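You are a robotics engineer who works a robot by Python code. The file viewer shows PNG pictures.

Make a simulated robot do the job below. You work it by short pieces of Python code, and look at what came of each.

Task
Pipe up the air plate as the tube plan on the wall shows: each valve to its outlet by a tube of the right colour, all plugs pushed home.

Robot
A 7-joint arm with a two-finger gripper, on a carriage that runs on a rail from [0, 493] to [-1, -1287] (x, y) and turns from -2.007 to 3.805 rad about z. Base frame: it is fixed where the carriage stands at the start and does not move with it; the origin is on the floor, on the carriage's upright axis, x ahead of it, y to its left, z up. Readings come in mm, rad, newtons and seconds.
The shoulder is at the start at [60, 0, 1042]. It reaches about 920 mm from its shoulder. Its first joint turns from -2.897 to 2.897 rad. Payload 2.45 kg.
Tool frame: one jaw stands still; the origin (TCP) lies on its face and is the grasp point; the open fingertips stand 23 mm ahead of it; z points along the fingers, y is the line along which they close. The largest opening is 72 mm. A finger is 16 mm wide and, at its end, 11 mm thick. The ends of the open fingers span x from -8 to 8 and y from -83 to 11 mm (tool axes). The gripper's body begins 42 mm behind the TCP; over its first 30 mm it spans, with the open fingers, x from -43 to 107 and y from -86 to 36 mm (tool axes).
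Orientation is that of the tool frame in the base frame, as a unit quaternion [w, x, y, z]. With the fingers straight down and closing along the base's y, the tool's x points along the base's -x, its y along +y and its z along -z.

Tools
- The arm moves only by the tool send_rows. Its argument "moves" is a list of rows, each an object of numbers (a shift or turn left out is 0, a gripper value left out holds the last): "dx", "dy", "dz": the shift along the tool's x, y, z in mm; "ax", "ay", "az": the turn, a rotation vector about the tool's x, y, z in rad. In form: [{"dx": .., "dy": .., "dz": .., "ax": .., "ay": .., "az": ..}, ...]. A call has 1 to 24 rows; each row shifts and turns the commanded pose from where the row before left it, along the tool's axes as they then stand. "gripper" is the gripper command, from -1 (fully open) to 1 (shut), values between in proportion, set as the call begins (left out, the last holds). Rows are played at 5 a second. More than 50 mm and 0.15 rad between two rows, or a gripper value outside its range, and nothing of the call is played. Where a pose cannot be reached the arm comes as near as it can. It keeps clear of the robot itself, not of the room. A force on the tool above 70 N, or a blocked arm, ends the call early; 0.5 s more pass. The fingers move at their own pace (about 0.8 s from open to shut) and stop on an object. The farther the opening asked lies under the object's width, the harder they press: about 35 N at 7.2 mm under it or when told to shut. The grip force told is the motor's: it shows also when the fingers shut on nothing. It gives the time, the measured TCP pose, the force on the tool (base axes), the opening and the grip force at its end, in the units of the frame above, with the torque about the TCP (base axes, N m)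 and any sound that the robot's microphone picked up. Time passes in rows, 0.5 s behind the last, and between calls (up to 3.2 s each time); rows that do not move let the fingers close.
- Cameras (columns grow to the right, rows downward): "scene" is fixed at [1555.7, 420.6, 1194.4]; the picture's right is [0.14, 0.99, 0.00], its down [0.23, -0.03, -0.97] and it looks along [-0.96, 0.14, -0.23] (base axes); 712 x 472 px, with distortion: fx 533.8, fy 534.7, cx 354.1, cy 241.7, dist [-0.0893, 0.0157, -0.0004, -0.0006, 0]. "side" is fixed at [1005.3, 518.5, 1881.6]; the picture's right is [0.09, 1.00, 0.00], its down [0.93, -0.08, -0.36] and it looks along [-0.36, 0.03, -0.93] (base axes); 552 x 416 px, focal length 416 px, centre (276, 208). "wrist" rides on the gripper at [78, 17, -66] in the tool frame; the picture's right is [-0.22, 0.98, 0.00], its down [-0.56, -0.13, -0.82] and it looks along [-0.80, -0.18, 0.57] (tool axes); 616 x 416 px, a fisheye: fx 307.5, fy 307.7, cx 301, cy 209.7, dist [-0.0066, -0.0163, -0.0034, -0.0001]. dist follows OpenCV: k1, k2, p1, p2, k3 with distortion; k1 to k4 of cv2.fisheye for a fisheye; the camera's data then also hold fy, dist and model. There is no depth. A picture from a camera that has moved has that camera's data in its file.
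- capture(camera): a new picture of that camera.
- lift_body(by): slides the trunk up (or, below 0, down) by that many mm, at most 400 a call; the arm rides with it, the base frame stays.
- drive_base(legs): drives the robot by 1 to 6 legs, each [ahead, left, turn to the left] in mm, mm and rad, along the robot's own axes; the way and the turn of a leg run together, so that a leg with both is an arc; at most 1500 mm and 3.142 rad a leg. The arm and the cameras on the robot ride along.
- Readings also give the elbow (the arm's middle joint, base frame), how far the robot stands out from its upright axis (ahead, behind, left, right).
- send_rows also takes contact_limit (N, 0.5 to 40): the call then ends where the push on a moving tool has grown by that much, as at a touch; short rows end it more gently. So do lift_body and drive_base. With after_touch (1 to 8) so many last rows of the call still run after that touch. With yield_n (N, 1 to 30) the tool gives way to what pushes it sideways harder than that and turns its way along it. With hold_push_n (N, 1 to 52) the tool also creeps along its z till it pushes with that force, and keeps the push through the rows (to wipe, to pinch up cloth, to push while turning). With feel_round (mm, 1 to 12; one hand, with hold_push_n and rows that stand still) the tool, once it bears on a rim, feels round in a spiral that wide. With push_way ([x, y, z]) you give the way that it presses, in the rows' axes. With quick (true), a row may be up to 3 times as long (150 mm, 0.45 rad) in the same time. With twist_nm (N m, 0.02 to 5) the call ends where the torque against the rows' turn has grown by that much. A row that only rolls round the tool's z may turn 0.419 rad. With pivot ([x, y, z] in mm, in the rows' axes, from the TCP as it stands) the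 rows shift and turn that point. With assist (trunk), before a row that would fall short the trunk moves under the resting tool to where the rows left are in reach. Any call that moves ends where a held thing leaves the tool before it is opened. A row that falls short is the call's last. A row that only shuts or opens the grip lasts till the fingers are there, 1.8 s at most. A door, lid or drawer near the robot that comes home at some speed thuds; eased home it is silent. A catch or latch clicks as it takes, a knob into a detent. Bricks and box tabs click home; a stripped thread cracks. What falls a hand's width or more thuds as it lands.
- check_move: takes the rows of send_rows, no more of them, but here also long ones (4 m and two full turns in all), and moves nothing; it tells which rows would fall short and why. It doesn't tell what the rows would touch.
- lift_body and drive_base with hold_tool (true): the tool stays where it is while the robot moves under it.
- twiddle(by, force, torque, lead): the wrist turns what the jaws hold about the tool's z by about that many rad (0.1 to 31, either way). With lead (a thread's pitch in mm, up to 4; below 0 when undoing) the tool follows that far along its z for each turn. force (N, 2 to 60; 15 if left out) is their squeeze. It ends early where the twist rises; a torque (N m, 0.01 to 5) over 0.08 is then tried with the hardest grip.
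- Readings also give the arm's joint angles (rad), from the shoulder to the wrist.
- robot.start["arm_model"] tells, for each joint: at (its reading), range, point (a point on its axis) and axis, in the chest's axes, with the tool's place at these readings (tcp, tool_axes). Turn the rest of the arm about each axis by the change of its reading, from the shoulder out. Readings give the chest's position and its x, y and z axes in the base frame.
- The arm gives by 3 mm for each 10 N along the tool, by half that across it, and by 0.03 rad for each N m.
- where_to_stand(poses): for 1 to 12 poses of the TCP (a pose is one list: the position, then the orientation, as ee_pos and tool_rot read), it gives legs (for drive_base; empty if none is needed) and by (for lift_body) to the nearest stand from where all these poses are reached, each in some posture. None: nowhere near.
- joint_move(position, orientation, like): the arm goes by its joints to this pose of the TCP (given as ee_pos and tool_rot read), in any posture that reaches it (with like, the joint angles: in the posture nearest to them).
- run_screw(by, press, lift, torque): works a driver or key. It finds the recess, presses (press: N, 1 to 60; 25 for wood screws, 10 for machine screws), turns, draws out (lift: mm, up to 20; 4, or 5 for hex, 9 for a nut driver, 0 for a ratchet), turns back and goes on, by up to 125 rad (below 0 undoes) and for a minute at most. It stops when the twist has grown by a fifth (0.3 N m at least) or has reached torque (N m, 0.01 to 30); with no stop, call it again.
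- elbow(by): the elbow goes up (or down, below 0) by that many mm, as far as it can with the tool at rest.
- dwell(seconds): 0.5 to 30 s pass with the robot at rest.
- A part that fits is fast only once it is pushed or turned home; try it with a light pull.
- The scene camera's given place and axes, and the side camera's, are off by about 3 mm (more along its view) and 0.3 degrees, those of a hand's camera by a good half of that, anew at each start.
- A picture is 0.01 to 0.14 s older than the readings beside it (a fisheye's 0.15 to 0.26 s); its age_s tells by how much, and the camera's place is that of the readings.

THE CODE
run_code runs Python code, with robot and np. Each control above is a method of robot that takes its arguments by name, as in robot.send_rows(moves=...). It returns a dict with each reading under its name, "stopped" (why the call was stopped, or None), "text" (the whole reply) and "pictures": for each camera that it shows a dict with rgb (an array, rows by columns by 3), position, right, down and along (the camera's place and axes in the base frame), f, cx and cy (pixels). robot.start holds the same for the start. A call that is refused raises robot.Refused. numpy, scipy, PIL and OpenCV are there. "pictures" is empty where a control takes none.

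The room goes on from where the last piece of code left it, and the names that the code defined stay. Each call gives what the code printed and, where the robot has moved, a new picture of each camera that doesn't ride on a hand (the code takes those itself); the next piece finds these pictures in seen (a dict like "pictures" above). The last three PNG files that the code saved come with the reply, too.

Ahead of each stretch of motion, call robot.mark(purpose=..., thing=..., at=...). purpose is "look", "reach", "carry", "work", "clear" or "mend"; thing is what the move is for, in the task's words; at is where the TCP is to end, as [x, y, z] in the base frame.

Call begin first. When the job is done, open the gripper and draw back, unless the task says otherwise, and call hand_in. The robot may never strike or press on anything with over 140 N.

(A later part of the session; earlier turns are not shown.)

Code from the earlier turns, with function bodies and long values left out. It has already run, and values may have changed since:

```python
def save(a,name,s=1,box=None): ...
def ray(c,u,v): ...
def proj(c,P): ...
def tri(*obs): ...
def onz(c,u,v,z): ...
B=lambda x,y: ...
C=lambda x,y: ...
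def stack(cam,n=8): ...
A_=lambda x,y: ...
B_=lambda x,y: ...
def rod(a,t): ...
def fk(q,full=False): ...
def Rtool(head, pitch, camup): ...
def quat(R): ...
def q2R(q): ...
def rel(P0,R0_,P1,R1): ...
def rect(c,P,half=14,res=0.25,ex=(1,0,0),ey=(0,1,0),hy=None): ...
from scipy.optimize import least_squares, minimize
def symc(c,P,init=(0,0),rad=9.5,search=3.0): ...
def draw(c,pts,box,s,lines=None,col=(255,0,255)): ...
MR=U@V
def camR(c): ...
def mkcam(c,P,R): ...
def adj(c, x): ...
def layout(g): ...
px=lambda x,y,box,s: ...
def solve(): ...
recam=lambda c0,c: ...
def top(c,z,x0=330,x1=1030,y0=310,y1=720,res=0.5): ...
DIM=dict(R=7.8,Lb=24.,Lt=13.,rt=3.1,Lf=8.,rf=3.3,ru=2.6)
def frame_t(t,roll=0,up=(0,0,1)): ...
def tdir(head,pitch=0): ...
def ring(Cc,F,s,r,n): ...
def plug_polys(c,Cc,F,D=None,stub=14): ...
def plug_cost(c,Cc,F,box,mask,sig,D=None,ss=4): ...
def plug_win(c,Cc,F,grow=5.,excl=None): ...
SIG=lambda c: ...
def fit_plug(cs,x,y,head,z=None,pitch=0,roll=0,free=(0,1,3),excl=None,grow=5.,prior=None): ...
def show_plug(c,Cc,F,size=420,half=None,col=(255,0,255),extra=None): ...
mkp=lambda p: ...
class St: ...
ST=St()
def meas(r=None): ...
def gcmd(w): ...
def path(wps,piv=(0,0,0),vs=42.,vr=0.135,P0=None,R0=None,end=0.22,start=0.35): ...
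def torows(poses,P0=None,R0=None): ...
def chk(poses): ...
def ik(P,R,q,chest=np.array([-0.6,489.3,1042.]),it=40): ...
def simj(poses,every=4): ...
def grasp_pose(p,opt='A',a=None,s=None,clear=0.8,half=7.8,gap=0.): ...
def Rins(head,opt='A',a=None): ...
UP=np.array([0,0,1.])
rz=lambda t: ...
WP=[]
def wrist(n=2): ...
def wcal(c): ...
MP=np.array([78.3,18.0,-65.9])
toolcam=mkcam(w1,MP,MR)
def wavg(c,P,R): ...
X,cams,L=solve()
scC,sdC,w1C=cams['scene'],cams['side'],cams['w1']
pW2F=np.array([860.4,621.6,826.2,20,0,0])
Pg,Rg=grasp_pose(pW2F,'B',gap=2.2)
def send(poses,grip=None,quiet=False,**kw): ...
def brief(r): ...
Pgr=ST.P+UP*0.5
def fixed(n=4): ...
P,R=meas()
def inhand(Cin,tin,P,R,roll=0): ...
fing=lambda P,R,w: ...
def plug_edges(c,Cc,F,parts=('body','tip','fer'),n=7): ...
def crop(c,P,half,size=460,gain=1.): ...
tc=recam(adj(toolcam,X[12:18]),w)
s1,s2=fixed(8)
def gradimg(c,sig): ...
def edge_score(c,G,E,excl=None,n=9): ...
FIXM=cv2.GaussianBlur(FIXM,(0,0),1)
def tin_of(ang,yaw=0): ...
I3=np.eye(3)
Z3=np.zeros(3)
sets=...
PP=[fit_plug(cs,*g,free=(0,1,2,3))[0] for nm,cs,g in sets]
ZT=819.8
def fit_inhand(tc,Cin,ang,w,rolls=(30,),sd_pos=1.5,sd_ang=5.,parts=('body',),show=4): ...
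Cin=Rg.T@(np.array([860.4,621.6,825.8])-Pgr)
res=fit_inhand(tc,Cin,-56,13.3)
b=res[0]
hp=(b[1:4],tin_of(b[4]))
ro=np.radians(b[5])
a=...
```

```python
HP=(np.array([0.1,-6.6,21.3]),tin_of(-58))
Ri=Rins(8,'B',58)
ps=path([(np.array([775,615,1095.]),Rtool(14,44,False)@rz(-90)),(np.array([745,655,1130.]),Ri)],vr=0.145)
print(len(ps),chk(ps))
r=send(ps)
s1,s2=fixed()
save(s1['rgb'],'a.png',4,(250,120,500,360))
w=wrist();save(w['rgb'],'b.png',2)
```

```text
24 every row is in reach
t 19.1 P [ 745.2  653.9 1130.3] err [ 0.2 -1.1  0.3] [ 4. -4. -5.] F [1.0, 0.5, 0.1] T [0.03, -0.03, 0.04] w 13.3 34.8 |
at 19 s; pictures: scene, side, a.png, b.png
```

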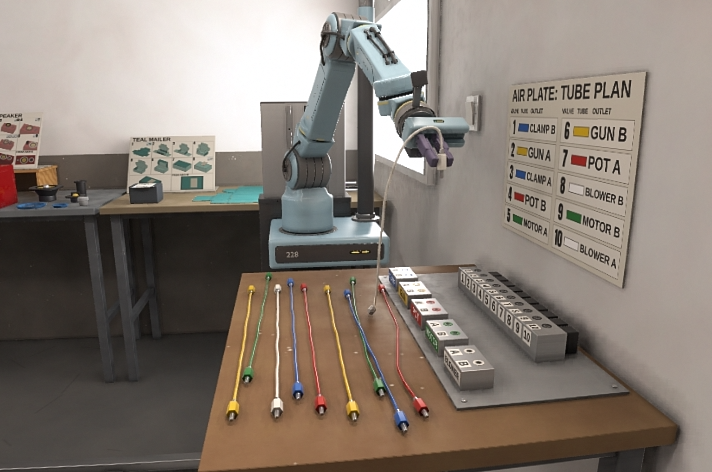

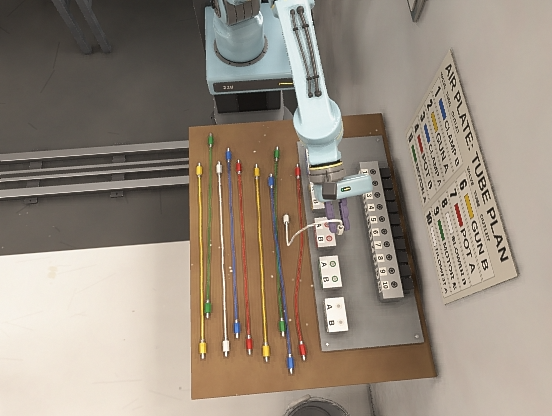

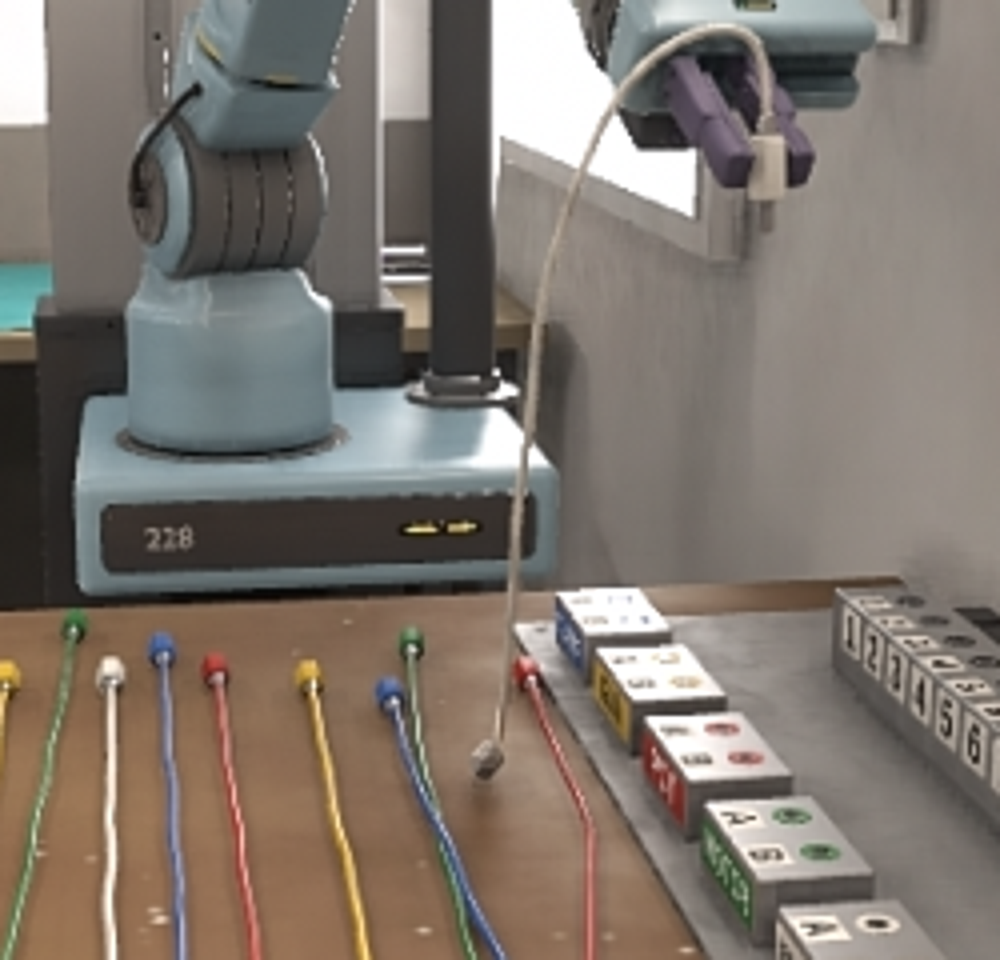

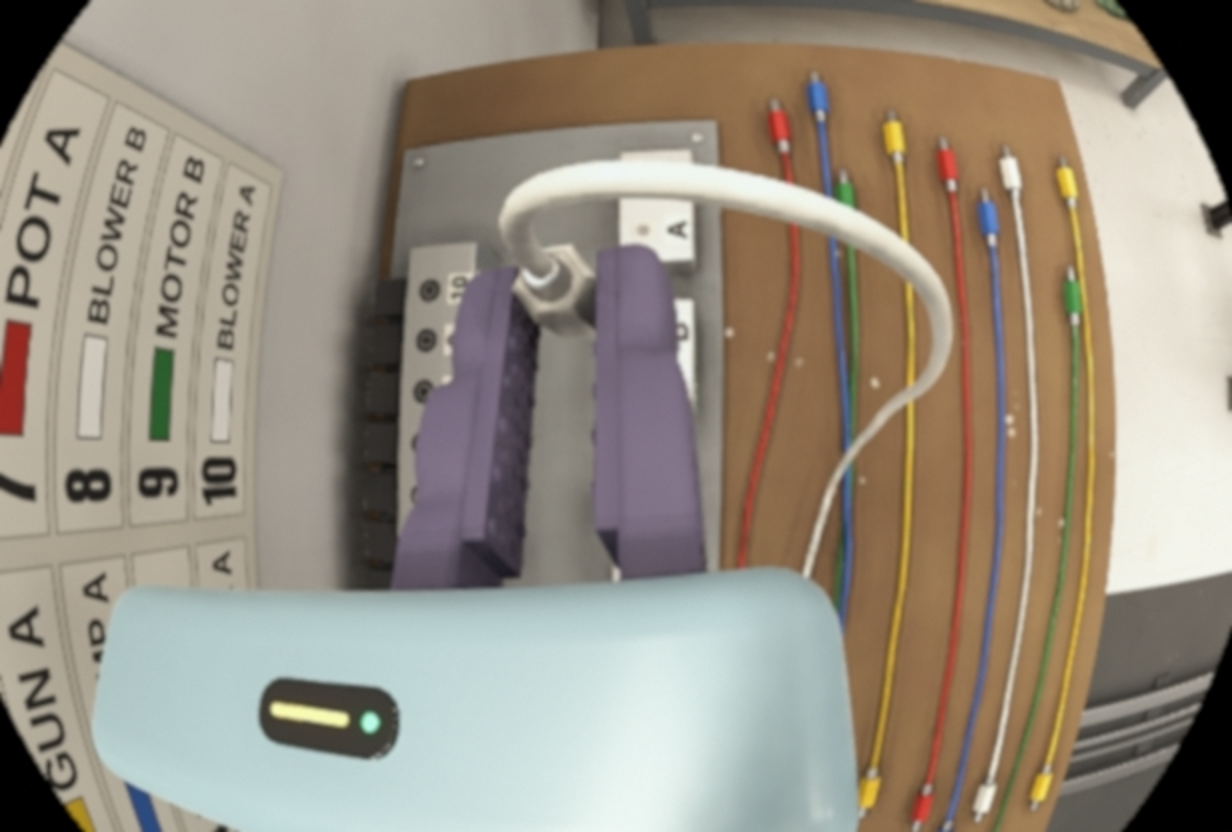

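```python
P,R=meas();w=wrist(4);tc=recam(adj(toolcam,X[12:18]),w)
res=fit_inhand(tc,HP[0],-58,13.3)
b=res[0];hp=(b[1:4],tin_of(b[4]));ro=np.radians(b[5])
s1,s2=fixed(8)
a=np.hstack([show_plug(s1,*inhand(*hp,P,R,ro),440,20),show_plug(s2,*inhand(*hp,P,R,ro),440,16),show_plug(tc,*inhand(*hp,Z3,I3,ro),440,38)])
Cc=P+R@hp[0]
a=np.vstack([a,np.hstack([crop(s1,Cc,20,440)[0],crop(s2,Cc,16,440)[0],crop(tc,hp[0],38,440)[0]])]);save(a,'a.png')
print('loose end',tri((s1,250+487/4,120+757/4),(s2,286,219)))
```

```text
[[-486.     0.1   -6.4   21.2  -57.3   33.7   -0.    -0. ]
 [-485.9    0.1   -6.5   21.3  -57.4   33.8    0.     0. ]
 [-485.8   -0.2   -6.5   21.6  -57.4   33.7    0.1    0.4]
 [-485.5    0.5   -6.3   20.8  -57.1   33.5   -0.2   -0.6]]
loose end (array([630.5, 579.7, 834.9]), [0.13, 0.13])
at 19 s; pictures: a.png
```

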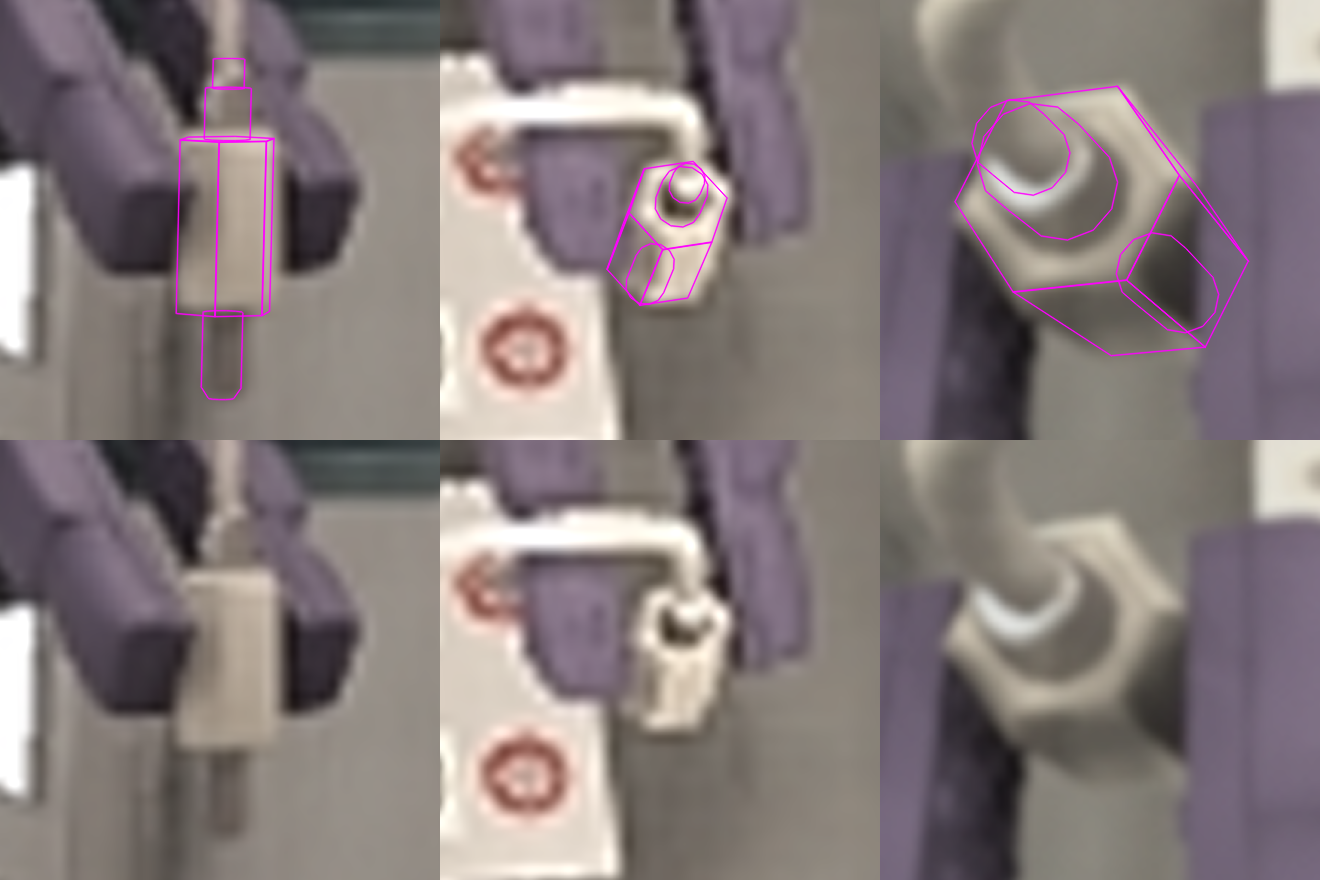

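```python
HP=(np.array([0.1,-6.5,21.2]),tin_of(-57.4))
TIP=HP[0]+HP[1]*24
Ri=Rins(8,'B',57.4);print(Ri@HP[1])
at=lambda p,R=None:np.array(p,float)-(Ri if R is None else R)@TIP
ps=path([(at([875,678,985]),Ri),(at(L['BLB']+UP*45),Ri),(at(L['BLB']+UP*10),Ri)],vs=32)
print(len(ps),chk(ps))
r=send(ps)
P,R=meas();w=wrist(4);cw=wcal(wavg(w,P,R));s1,s2=fixed(6)
def circ(Pc,r,n=24): a=np.arange(n)*2*np.pi/n;return Pc+np.stack([r*np.cos(a),r*np.sin(a),0*a],1)
ex=[circ(L['BLB'],8),circ(L['BLB'],3.5),circ(L['BLA'],8)]
save(np.hstack([show_plug(c_,*inhand(*HP,P,R,ro),480,h,extra=ex) for c_,h in ((s1,32),(s2,22),(cw,90))]),'a.png')
print('tip',P+R@TIP,L['BLB'])
save(w['rgb'],'b.png',2)
```

```text
[ 0. -0. -1.]
12 every row is in reach
t 21.9 P [892.8 672.5 901.4] err [ 0.6 -1.8  0.7] [-2. -7. -2.] F [-0.1, 0.3, 0.1] T [0.02, 0.0, 0.02] w 13.3 35.2 | 
tip [909.9 681.3 866.2] [909.1 683.2 855.4]
at 22 s; pictures: scene, side, a.png, b.png
```

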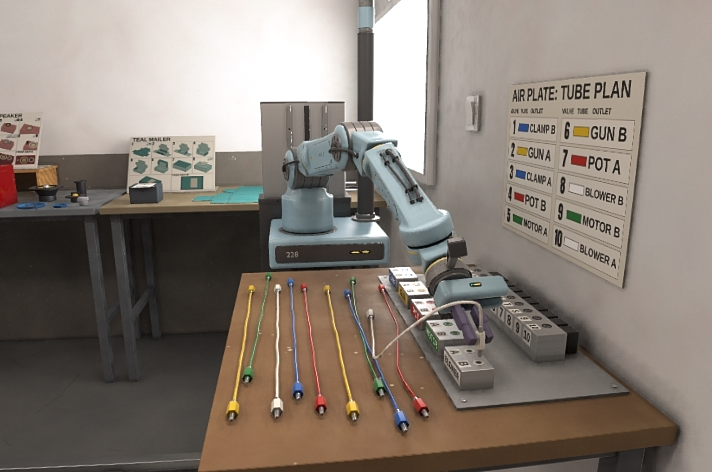

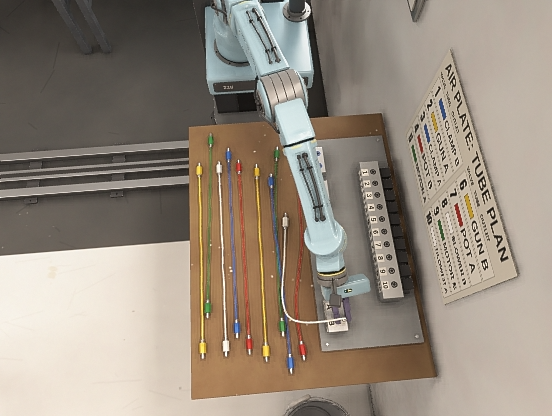

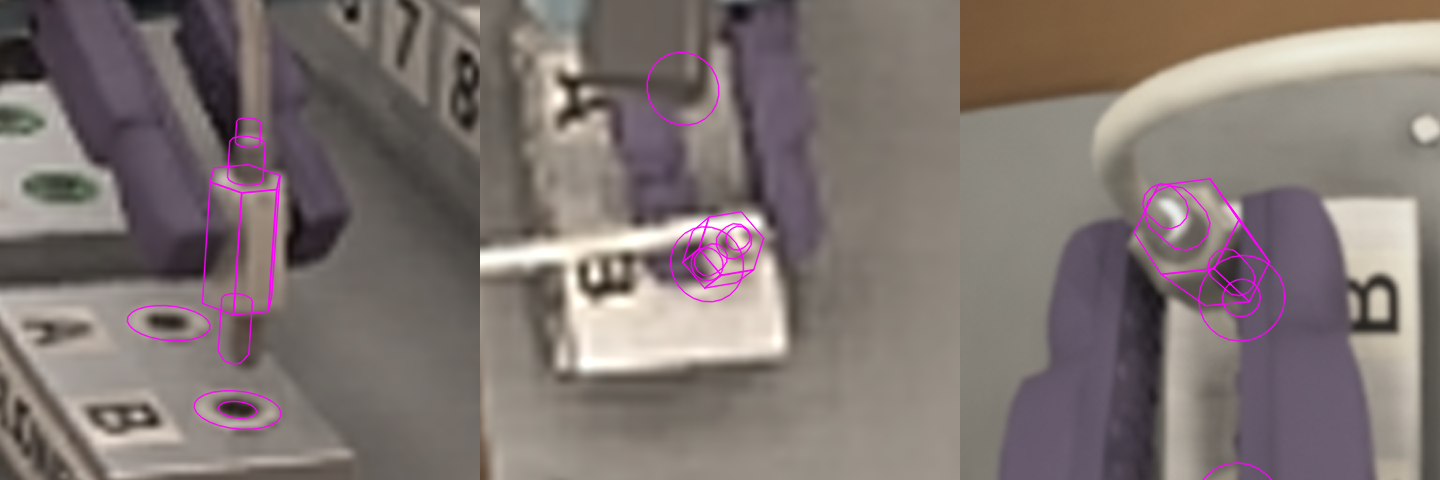

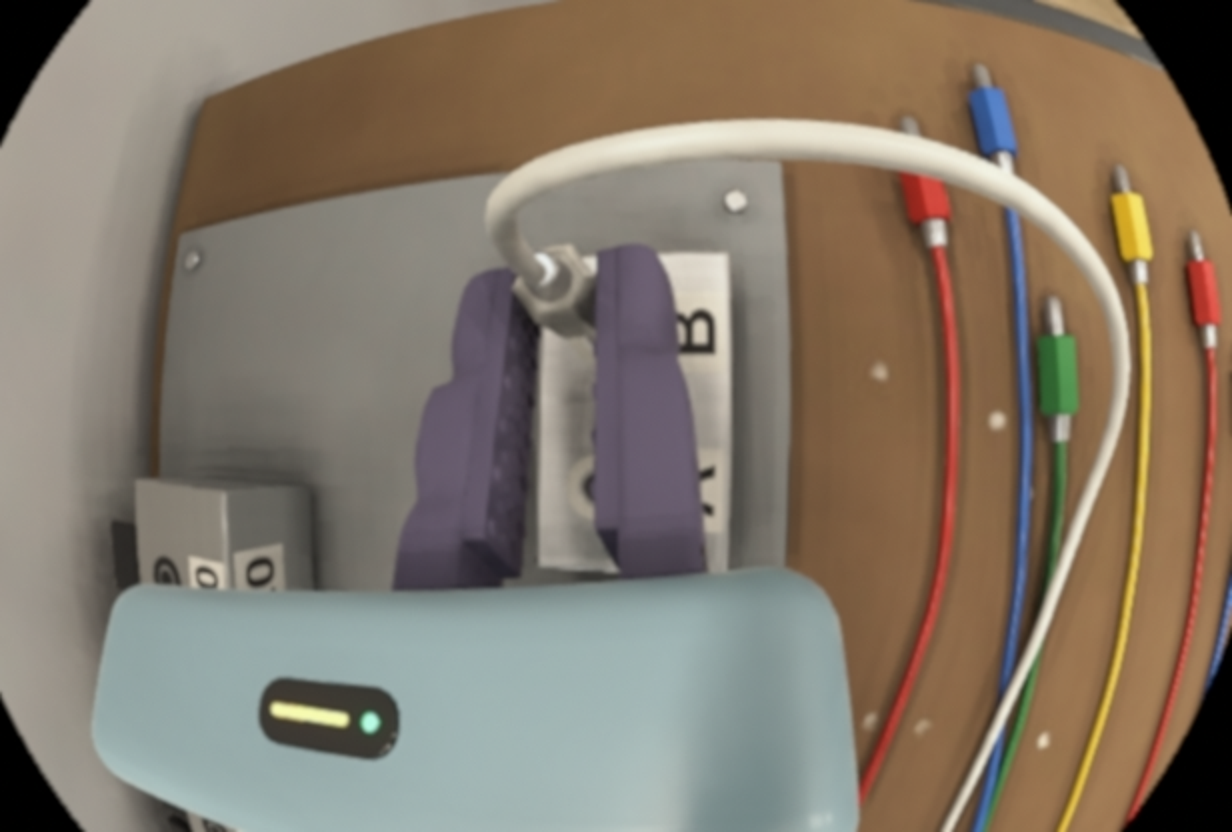

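```python
def poses3():
    P,R=meas();c=WP[-1][0];Rk=camR(c)@MR.T;Pk=np.array(c['position'])-Rk@MP
    r=ST.r;pj,Rj=fk(np.array(r['joint angles']));Ch=np.array(r['chest axes']).T
    return P,Pk,np.array(r['chest position'])+Ch@pj
print([v-ST.P for v in poses3()])
blk=lambda b:(L[b+'A']+L[b+'B'])/2+np.array([[-40,-29.5,-.5],[40,-29.5,-.5],[40,14.5,-.5],[-40,14.5,-.5],[-40,-29.5,-.5]])
a=draw(cw,None,(250,110,390,300),5,[np.vstack([circ(L['BLA'],q),circ(L['BLA'],q)[:1]]) for q in(8,3.5)]+[np.vstack([np.linspace(a_,b_,8) for a_,b_ in zip(blk('BL')[:-1],blk('BL')[1:])])])
b=draw(sdC,None,(310,285,360,345),950/60,[np.vstack([circ(L[n],q),circ(L[n],q)[:1]]) for q in(8,) for n in('BLA','BLB')]+[blk('BL')])
save(np.hstack([a,b[:950]]),'a.png')
```

```text
[array([ 0.6, -1.8,  0.7]), array([-0.7,  0.7, -1.6]), array([ 0.9, -0.2,  0.6])]
at 22 s; pictures: a.png
```

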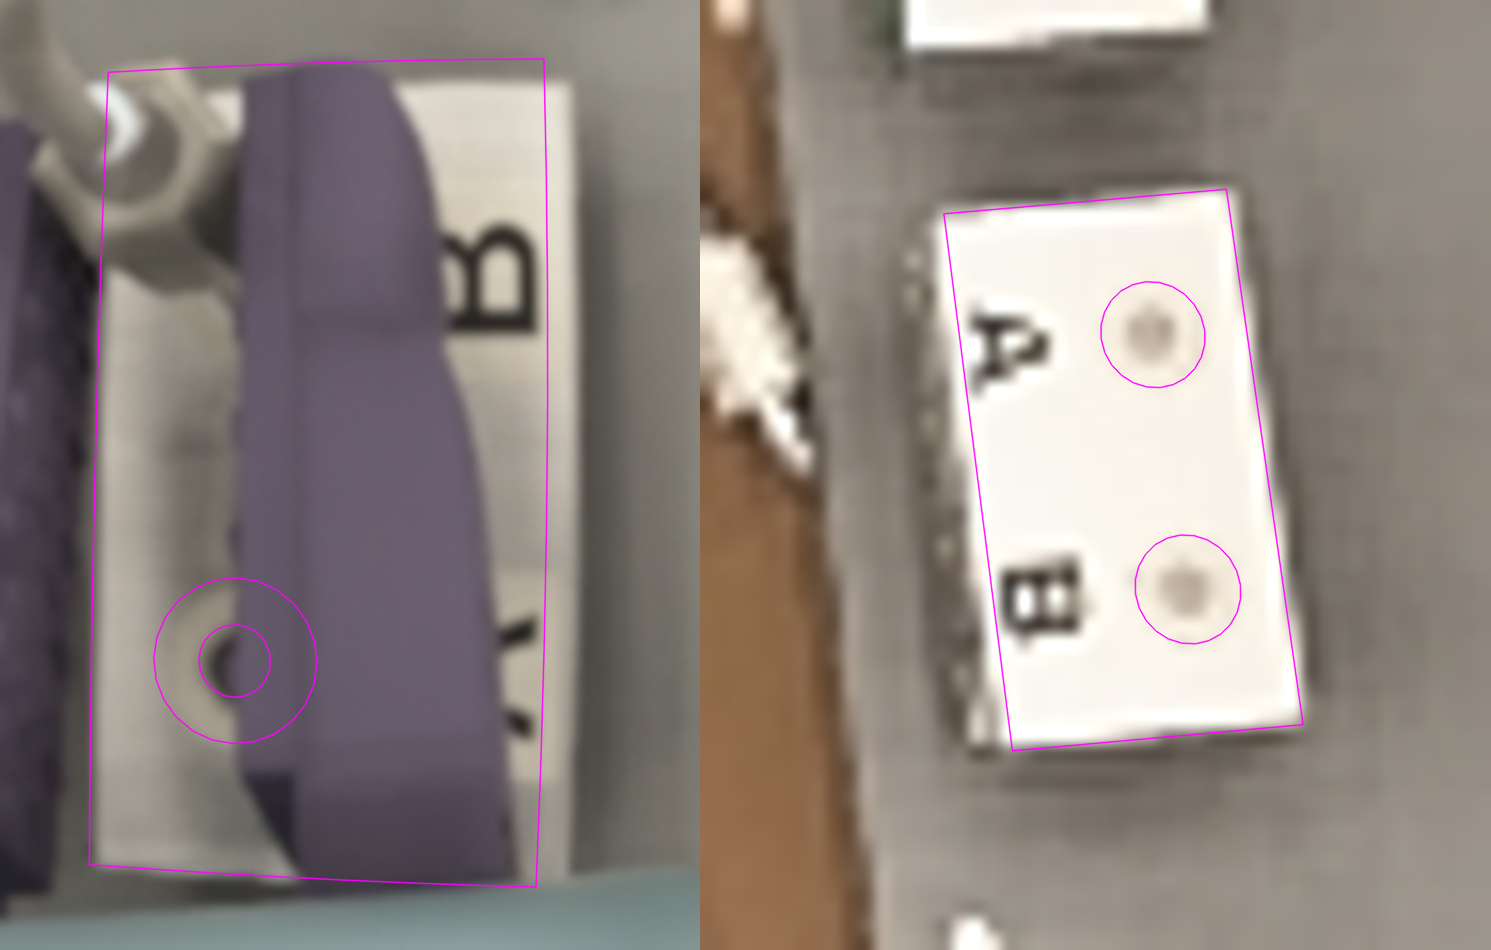

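```python
robot.mark(purpose='work',thing='white tube plug into BLOWER B',at=[float(v) for v in at(L['BLB']-UP*12)])
aim=L['BLB']+[-0.9,0.3,0]
r=send([(at(aim+UP*h),Ri) for h in (6,3,1,-1,-3,-5,-7,-9,-11,-13,-15)],contact_limit=6)
P,R=meas();print('tip',P+R@TIP-L['BLB'],'cmd',ST.P+ST.R@TIP-L['BLB'])
s1,s2=fixed(6);save(crop(s1,L['BLB']+UP*12,30,600)[0],'a.png')
```

```text
t 24.3 P [892.6 672.7 884.7] err [ 1.3 -1.9  0. ] [-1. -6. -4.] F [-0.5, 0.1, -0.3] T [0.0, 0.01, 0.01] w 13.3 35.3 | stopped in row 9: the force on the tool changed by as much as was asked; the commanded pose now lies on the row's line, as far along as the tool got
tip [ 0.6 -1.7 -6. ] cmd [-0.9  0.3 -6. ]
at 24 s; pictures: scene, side, a.png
```

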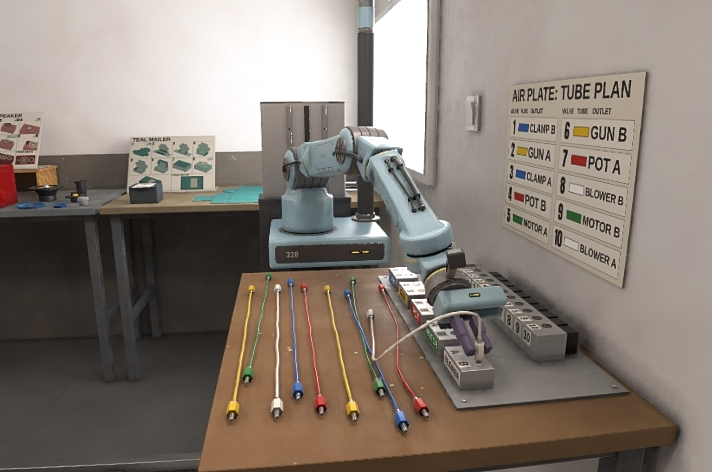

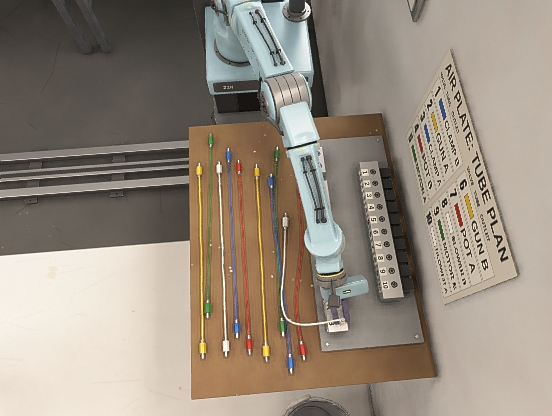

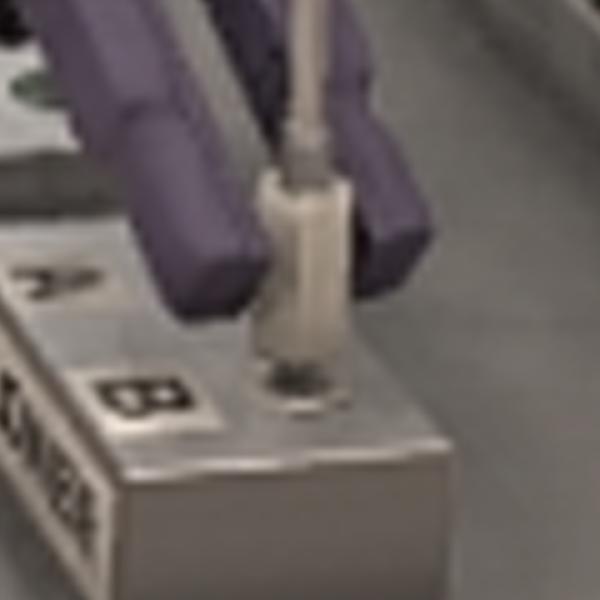

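```python
r=send([(at(aim+UP*h),Ri) for h in (-7.5,-9,-10.5,-12,-13.5,-15,-16.5,-18)],contact_limit=25)
P,R=meas();print('tip',P+R@TIP-L['BLB'],'cmd',ST.P+ST.R@TIP-L['BLB'])
s1,s2=fixed(6);w=wrist(3);tc=recam(adj(toolcam,X[12:18]),w)
save(np.hstack([crop(s1,L['BLB']+UP*12,30,600)[0],show_plug(tc,*inhand(*HP,Z3,I3,ro),600,50)]),'a.png')
```

```text
t 26.2 P [892.  673.2 877.4] err [ 0.7 -1.4  4.7] [ 3. -4. -3.] F [-2.0, -0.4, 9.5] T [0.04, -0.06, 0.0] w 13.3 34.5 | heard: snap
tip [ -0.1  -1.1 -13.2] cmd [ -0.9   0.3 -18. ]
at 26 s; pictures: scene, side, a.png
```

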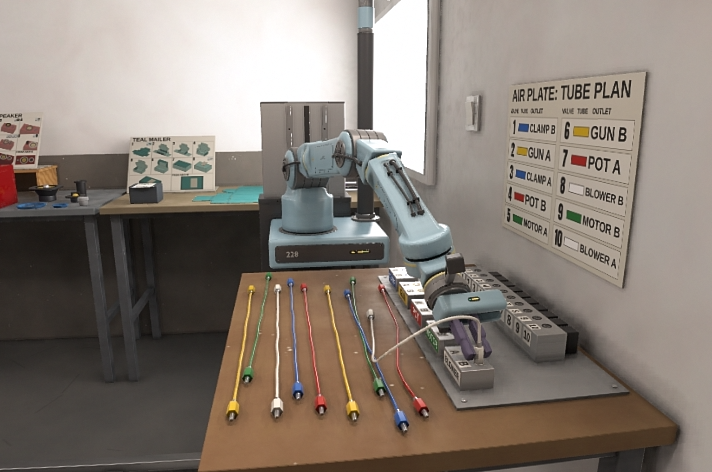

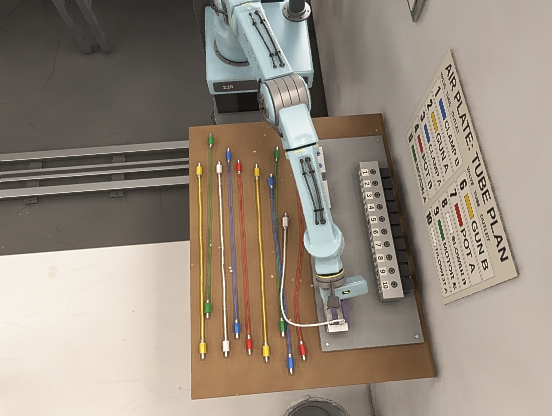

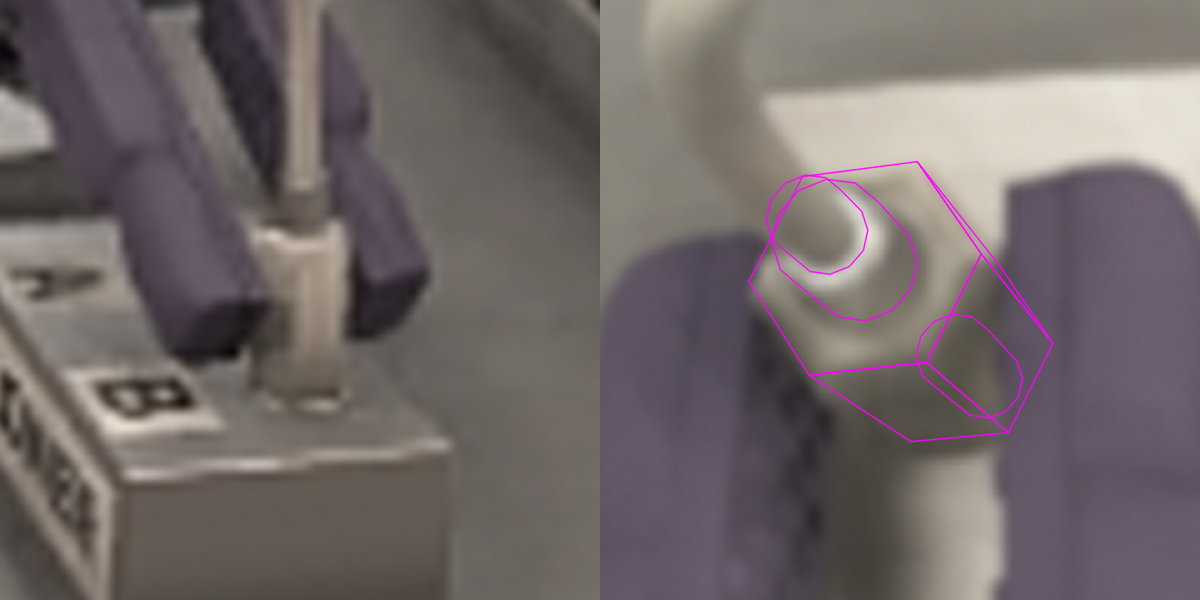

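```python
r=send([(at(aim+UP*h),Ri) for h in (-14,-11,-11,-11)])
P,R=meas();print('tip',P+R@TIP-L['BLB'],'cmd',ST.P+ST.R@TIP-L['BLB'])
s1,s2=fixed(6)
save(top(s2,826),'a.png')
```

```text
t 27.1 P [892.2 673.3 877.6] err [ 0.9 -1.3 -2.1] [ 2.  0. -2.] F [0.9, -0.8, -2.6] T [-0.05, 0.02, -0.04] w 13.3 34.7 | mean force: [0.67, -0.02, -1.28]
tip [ -0.   -1.  -13.1] cmd [ -0.9   0.3 -11. ]
at 27 s; pictures: scene, side, a.png
```

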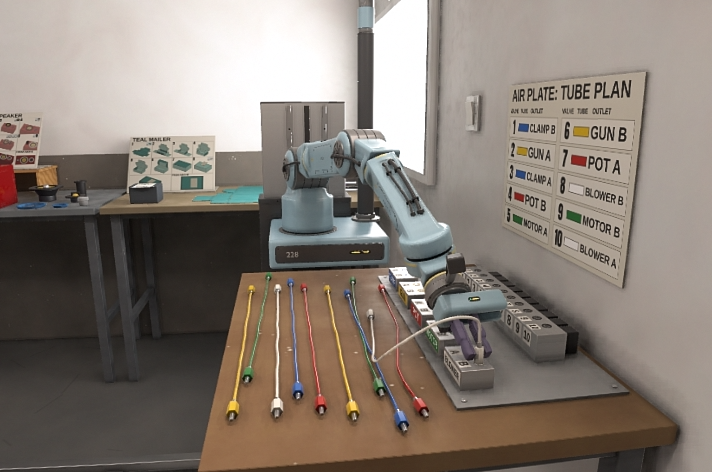

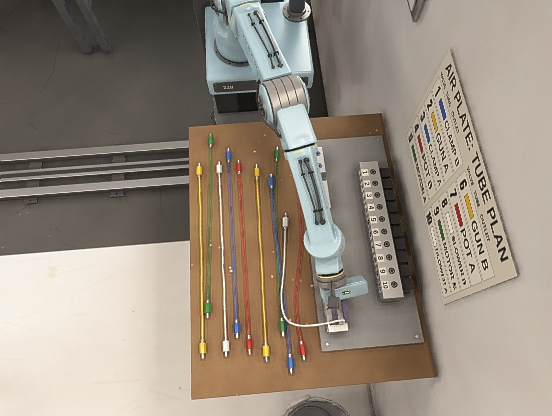

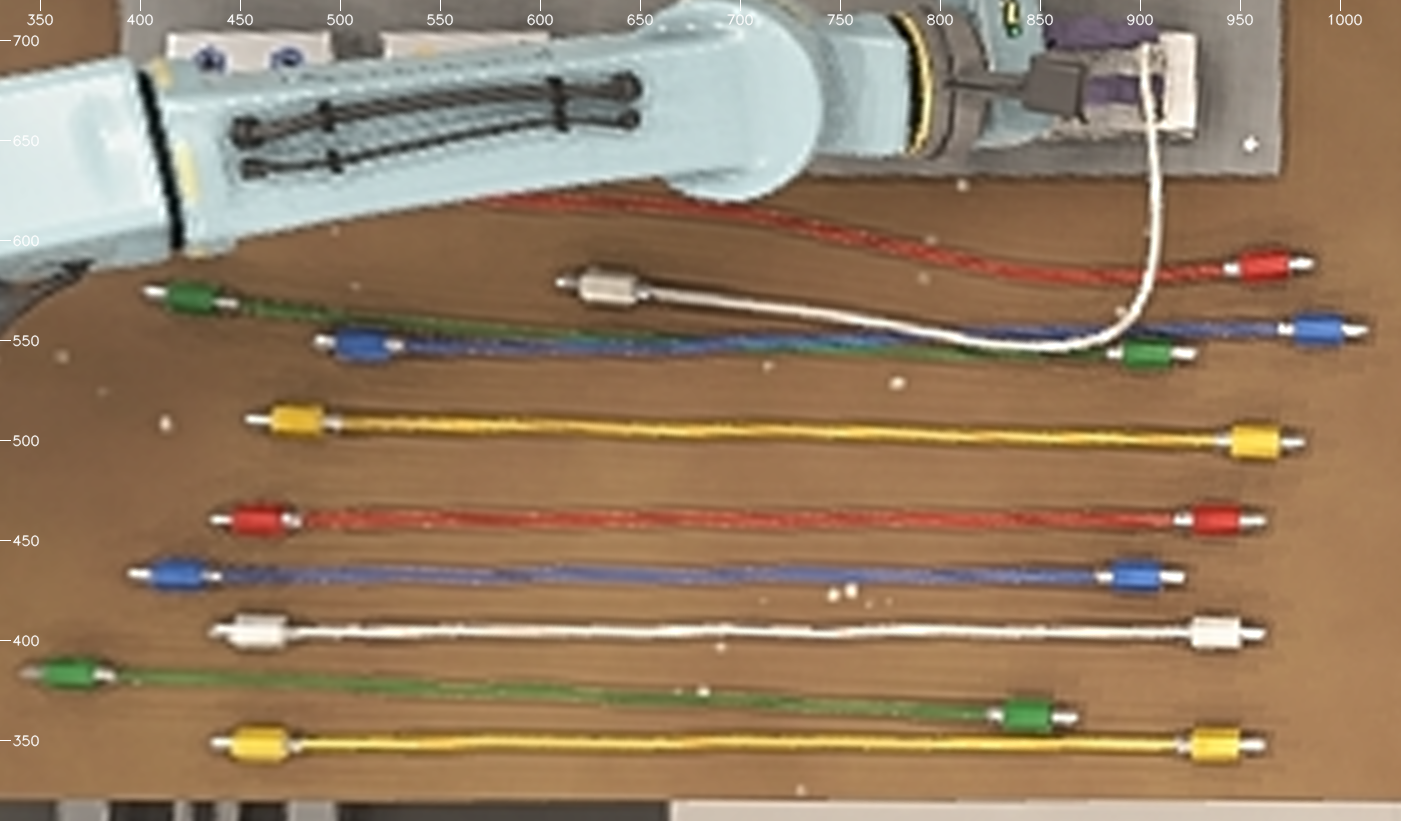

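```python
def fit_plug0(cs,x,y,head,**k):
    k.setdefault('z',ZT+6.0);return fit_plug(cs,x,y,head,**k)
pW1N,e=fit_plug0([w1C,s2],460,405,180);print(pW1N,e)
def grasp_pose(p,opt='A',a=None,s=None,clear=0.9,half=6.93,gap=0.):
    a=a or (42 if opt=='A' else 56);s=(2 if opt=='A' else 0) if s is None else s
    R=Rtool(p[3],a,opt=='A');ar=np.radians(a)
    gz=23-((p[2]-ZT-clear)-8*np.cos(ar))/np.sin(ar)
    g=np.array([0,-half-gap,gz]);return p[:3]+tdir(p[3])*s-R@g,R
Pg,Rg=grasp_pose(pW1N,'B',gap=2.5)
Pn=at(aim-UP*12.5);Pr=Pn+Ri[:,1]*2.0
rel_=[(Pn,Ri),(Pn+Ri[:,1]*1.0,Ri),(Pr,Ri)]
way=path([(Pr-Ri[:,2]*45+UP*8,Ri),(np.array([690,580,985.]),Rtool(8,60,True)),(Pg+UP*45,Rg)],P0=Pr,R0=Ri,vs=46,vr=.145)
print(len(way),chk(rel_+way));simj(way,4);print(ST.r['joint angles'])
Pg2,Rg2=grasp_pose(pW1N,'A',gap=2.5)
way2=path([(Pr-Ri[:,2]*45+UP*8,Ri),(np.array([650,550,1000.]),Rtool(0,80,True)@rz(90)),(Pg2+UP*45,Rg2)],P0=Pr,R0=Ri,vs=46,vr=.145)
print(len(way2),chk(rel_+way2));simj(way2,4)
```

```text
[461.5 403.8 825.8 179.9   0.    0. ] 1.7002004816699516
16 every row is in reach
[[ -0.32   1.26  -0.22   0.91  -1.17  -0.02  -1.73   0.   690.74]
 [ -0.44   0.83  -0.4    1.53  -1.81  -0.24  -0.99   0.   581.36]
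 [ -0.55   0.71  -0.75   1.77  -2.15  -0.88  -0.46   0.   526.6 ]
 [ -0.41   0.84  -0.78   1.8   -2.27  -1.33  -0.27   0.   517.95]
 [ -0.32   0.97  -0.77   1.77  -2.29  -1.46  -0.23   0.   524.75]]
[-0.239, 1.309, -0.005, 0.801, -1.203, 0.098, -1.932]
30 every row is in reach
[[ -0.33   1.26  -0.23   0.91  -1.16  -0.03  -1.72   0.   690.4 ]
 [ -0.49   0.91  -0.4    1.46  -0.98  -0.04  -1.54   0.   597.27]
 [ -0.18   0.78   0.09   1.47  -0.87   0.51  -1.69   0.   595.12]
 [ -0.05   0.74   0.21   1.44  -0.62   0.83  -1.66   0.   600.79]
 [  0.05   0.61   0.18   1.65  -0.42   0.9   -1.41   0.   553.82]
 [ -0.02   0.63  -0.     1.72  -0.45   1.13  -1.1    0.   536.93]
 [ -0.05   0.77  -0.14   1.69  -0.48   1.44  -0.89   0.   546.09]
 [ -0.02   0.93  -0.24   1.63  -0.48   1.69  -0.76   0.   558.48]
 [ -0.02   0.94  -0.24   1.63  -0.48   1.7   -0.75   0.   559.3 ]]
at 27 s; pictures: scene, side
```

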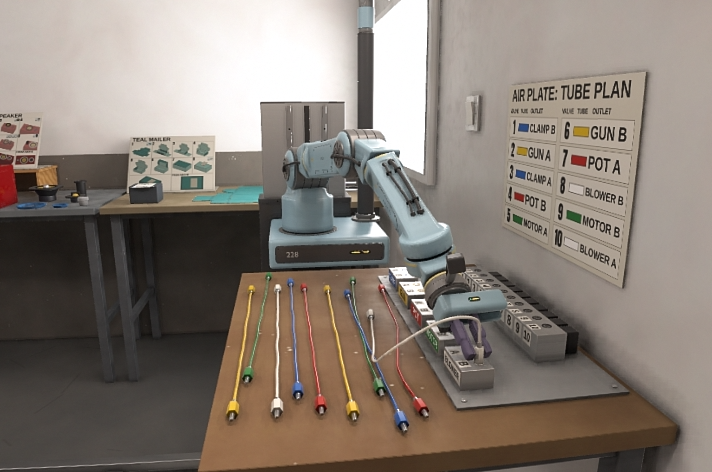

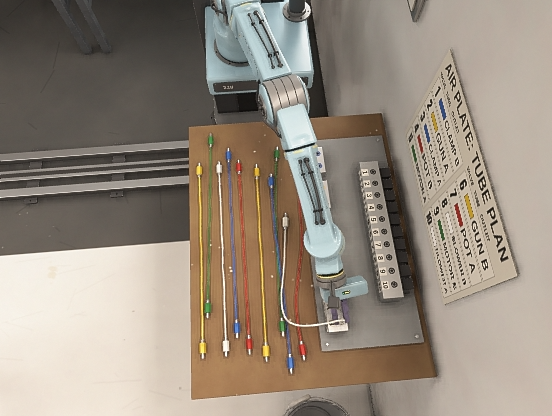

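```python
robot.mark(purpose='clear',thing='white tube plug in BLOWER B',at=[float(v) for v in Pr-Ri[:,2]*45])
k=3+3
r=send((rel_+way)[:k],grip=gcmd(22))
robot.mark(purpose='reach',thing='white tube for valve 10 to BLOWER A',at=[float(v) for v in Pg])
r=send(path([(np.array([690,580,985.]),Rtool(8,60,True)),(Pg+UP*45,Rg)],vs=46,vr=.145));print(r['joint angles'],r['elbow'])
def wcam(n=3):
    w=wrist(n);P,R=meas();c=wavg(w,P,R)
    c['position']=(2*c['position']+1.5*(ST.P+R@MP))/3.5
    return wcal(c)
cw=wcam();s1,s2=fixed()
p,e=fit_plug0([cw],*pW1N[[0,1,3]]);print(p,e)
save(np.hstack([show_plug(cw,*mkp(p),500),show_plug(cw,*mkp(p),500,150),crop(s1,L['BLB']+UP*12,50,500)[0]]),'a.png')
```

```text
t 28.8 P [819.7 654.3 933.1] err [ 1.2 -1.8  0.1] [-1. -5.  2.] F [0.4, 1.0, 0.4] T [0.01, 0.02, 0.0] w 22.3 0.2 | 
t 32.6 P [475.4 392.2 887.1] err [ 1.5 -2.1 -2.1] [ 3.  1. -4.] F [-0.9, -0.1, 0.3] T [-0.03, -0.03, 0.02] w 22.3 0.1 | 
[-0.377, 1.03, -0.876, 1.77, -2.183, -1.511, -0.302] [407.2, 593.8, 1231.4]
[460.6 403.3 825.8 180.5   0.    0. ] 0.7955581019277538
at 33 s; pictures: scene, side, a.png
```

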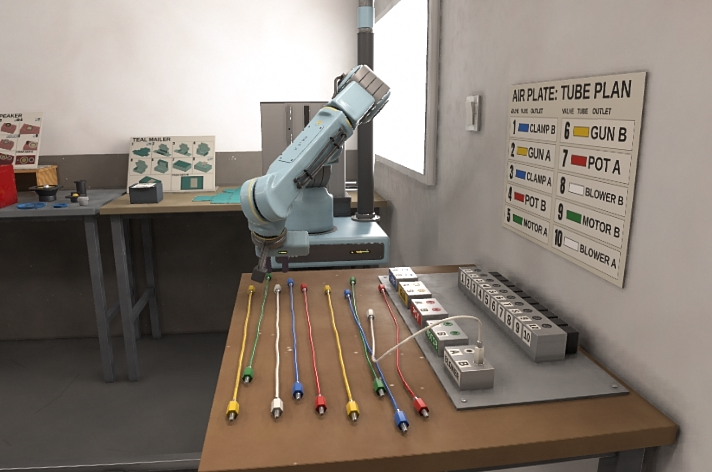

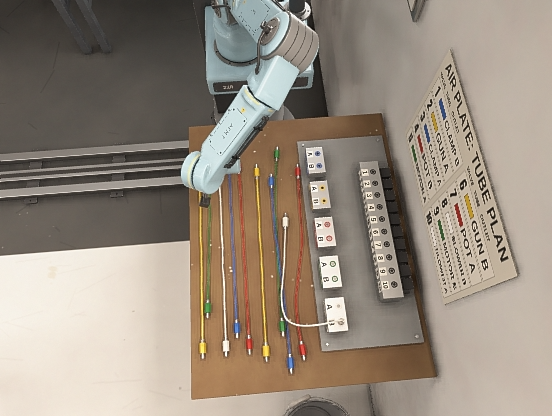

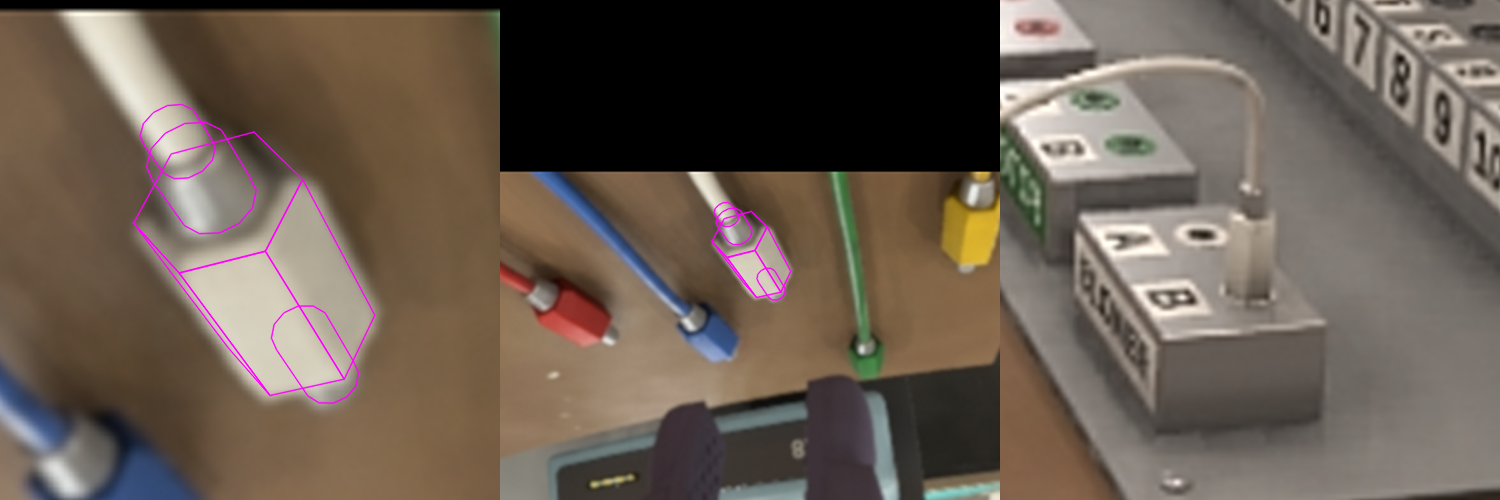

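```python
def offs():
    o=np.array([v-ST.P for v in poses3()]);return o
print(offs(),offs().mean(0))
def best():
    o=offs().mean(0)*0.75;return ST.P+o,meas()[1]
def wcam(n=3):
    w=wrist(n);P,R=best();c=wavg(w,P,R);c['position']=P+R@MP
    return wcal(c)
cw=wcam();p,e=fit_plug0([cw],*pW1N[[0,1,3]]);print(p,e)
off=best()[0]-ST.P
Pg,Rg=grasp_pose(p,'B',gap=2.2,clear=0.3)
r=send(path([(Pg-off,Rg)],vs=22,end=0.15))
P,R=meas();print('corner z',(P+R@[8,0,23])[2],(ST.P+off+ST.R@[8,0,23])[2])
```

```text
[[ 1.5 -2.1 -2.1]
 [-1.8  0.1 -0.9]
 [ 1.   0.2 -1.5]] [ 0.2 -0.6 -1.5]
[461.4 403.2 825.8 180.5   0.    0. ] 0.7804992264560116
t 34.0 P [473.5 393.4 844. ] err [ 0.2 -1.2 -0.8] [ 2. -1. -2.] F [-0.1, 0.5, 2.8] T [-0.02, 0.01, 0.04] w 22.3 0.1 | 
corner z 820.4552811273718 820.1
at 34 s; pictures: scene, side
```

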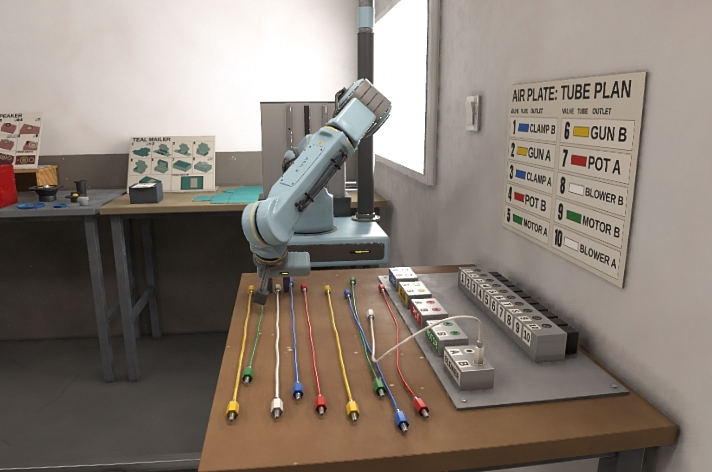

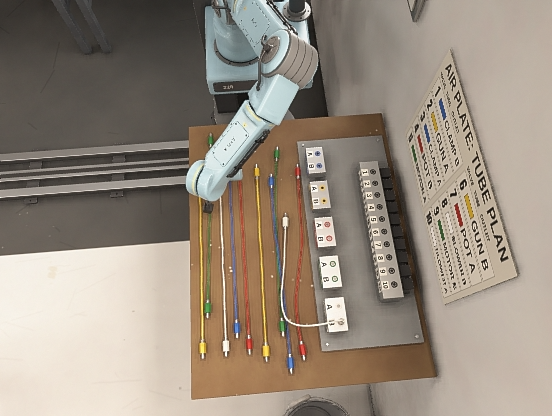

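```python
cw=wcam();print(offs().mean(0))
save(show_plug(cw,*mkp(p),800,110),'a.png')
```

```text
[-0.2 -0.2 -1. ]
at 34 s; pictures: a.png
```

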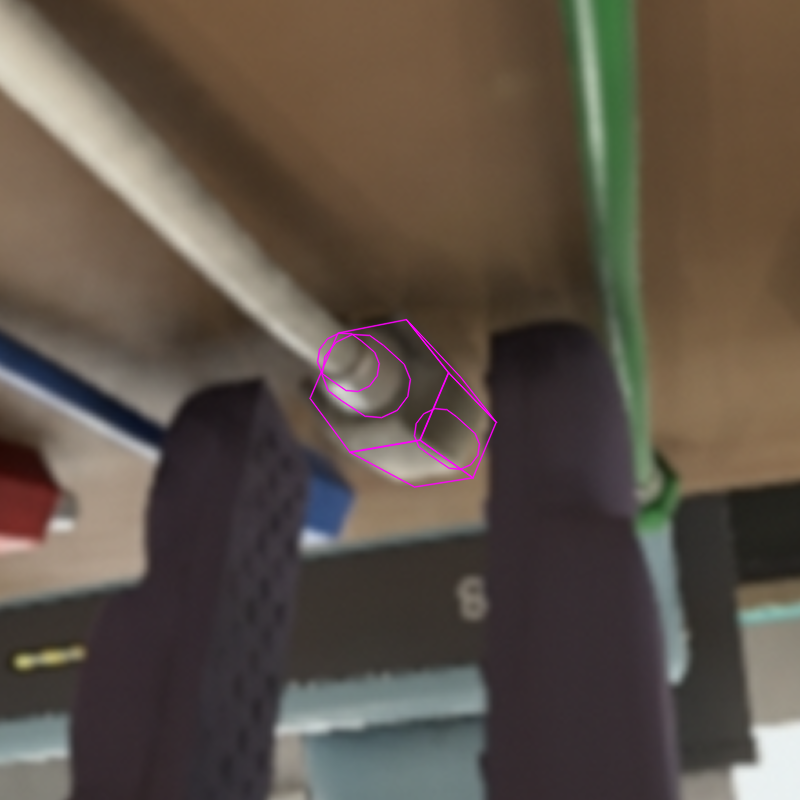

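```python
ZT=820.2
def closing(shift=2.0,up=0.6):
    P=ST.P-ST.R[:,1]*shift+UP*up;return [(P,ST.R)]*4
cl=closing();Pgr=cl[0][0]
HP=(np.array([0.1,-6.6,21.4]),tin_of(-56.5));TIP=HP[0]+HP[1]*24
Ri=Rins(8,'B',56.5)
way=path([(Pgr+UP*40,Rg),(np.array([475,430,1090.]),Rtool(0,80,True)),(np.array([620,530,1075.]),Rtool(6,48,True)),(at([790,645,985]),Ri),(at(L['BLA']+UP*50),Ri),(at(L['BLA']+UP*12),Ri)],P0=Pgr,R0=Rg,vs=44,vr=.14)
print(len(way),chk(way))
r=send(cl,grip=1.0)
robot.mark(purpose='carry',thing='white tube, first plug to BLOWER A',at=[float(v) for v in at(L['BLA']+UP*12)])
if 11<r['gripper_width']<15: r=send(way);print(r['joint angles'],r['elbow'])
cw=wcam(4);tc=recam(adj(toolcam,X[12:18]),cw);s1,s2=fixed(6)
res=fit_inhand(tc,HP[0],-56.5,r['gripper_width']);print(offs().mean(0))
b=res[0];hp=(b[1:4],tin_of(b[4]));ro=np.radians(b[5]);P,R=best()
ex=[circ(L['BLA'],8),circ(L['BLA'],3.5)]
save(np.hstack([show_plug(c_,*inhand(*hp,P,R,ro),480,h,extra=ex) for c_,h in ((s1,28),(s2,22),(cw,50))]),'a.png')
print('tip',P+R@(hp[0]+24*hp[1])-L['BLA'])
```

```text
23 every row is in reach
t 34.8 P [474.5 394.2 844.5] err [ 1.2 -2.4 -0.9] [-1.  1. -4.] F [-0.8, -1.1, 3.7] T [-0.02, 0.01, -0.01] w 13.2 34.6 | mean force: [-0.58, -1.44, 3.35]
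t 39.8 P [854.6 675.1 903.6] err [0.4 0.9 0.5] [ 1. -2.  2.] F [0.0, 1.1, -0.3] T [-0.04, 0.04, 0.02] w 13.2 35.1 | 
[-0.49, 1.211, -0.539, 1.086, -0.991, -0.22, -1.552] [415.8, 655.2, 1155.4]
[[-449.1   -0.5   -6.4   21.7  -58.7   32.3   -0.1    0.7]
 [-448.8   -0.8   -6.4   21.9  -58.9   32.4   -0.1    1. ]
 [-448.7   -0.2   -6.2   21.3  -58.6   32.1   -0.2    0.2]
 [-448.7   -0.4   -6.3   21.6  -58.5   31.9   -0.1    0.5]]
[ 0.4  1.  -0.1]
tip [-0.6  0.5 11.3]
at 40 s; pictures: scene, side, a.png
```

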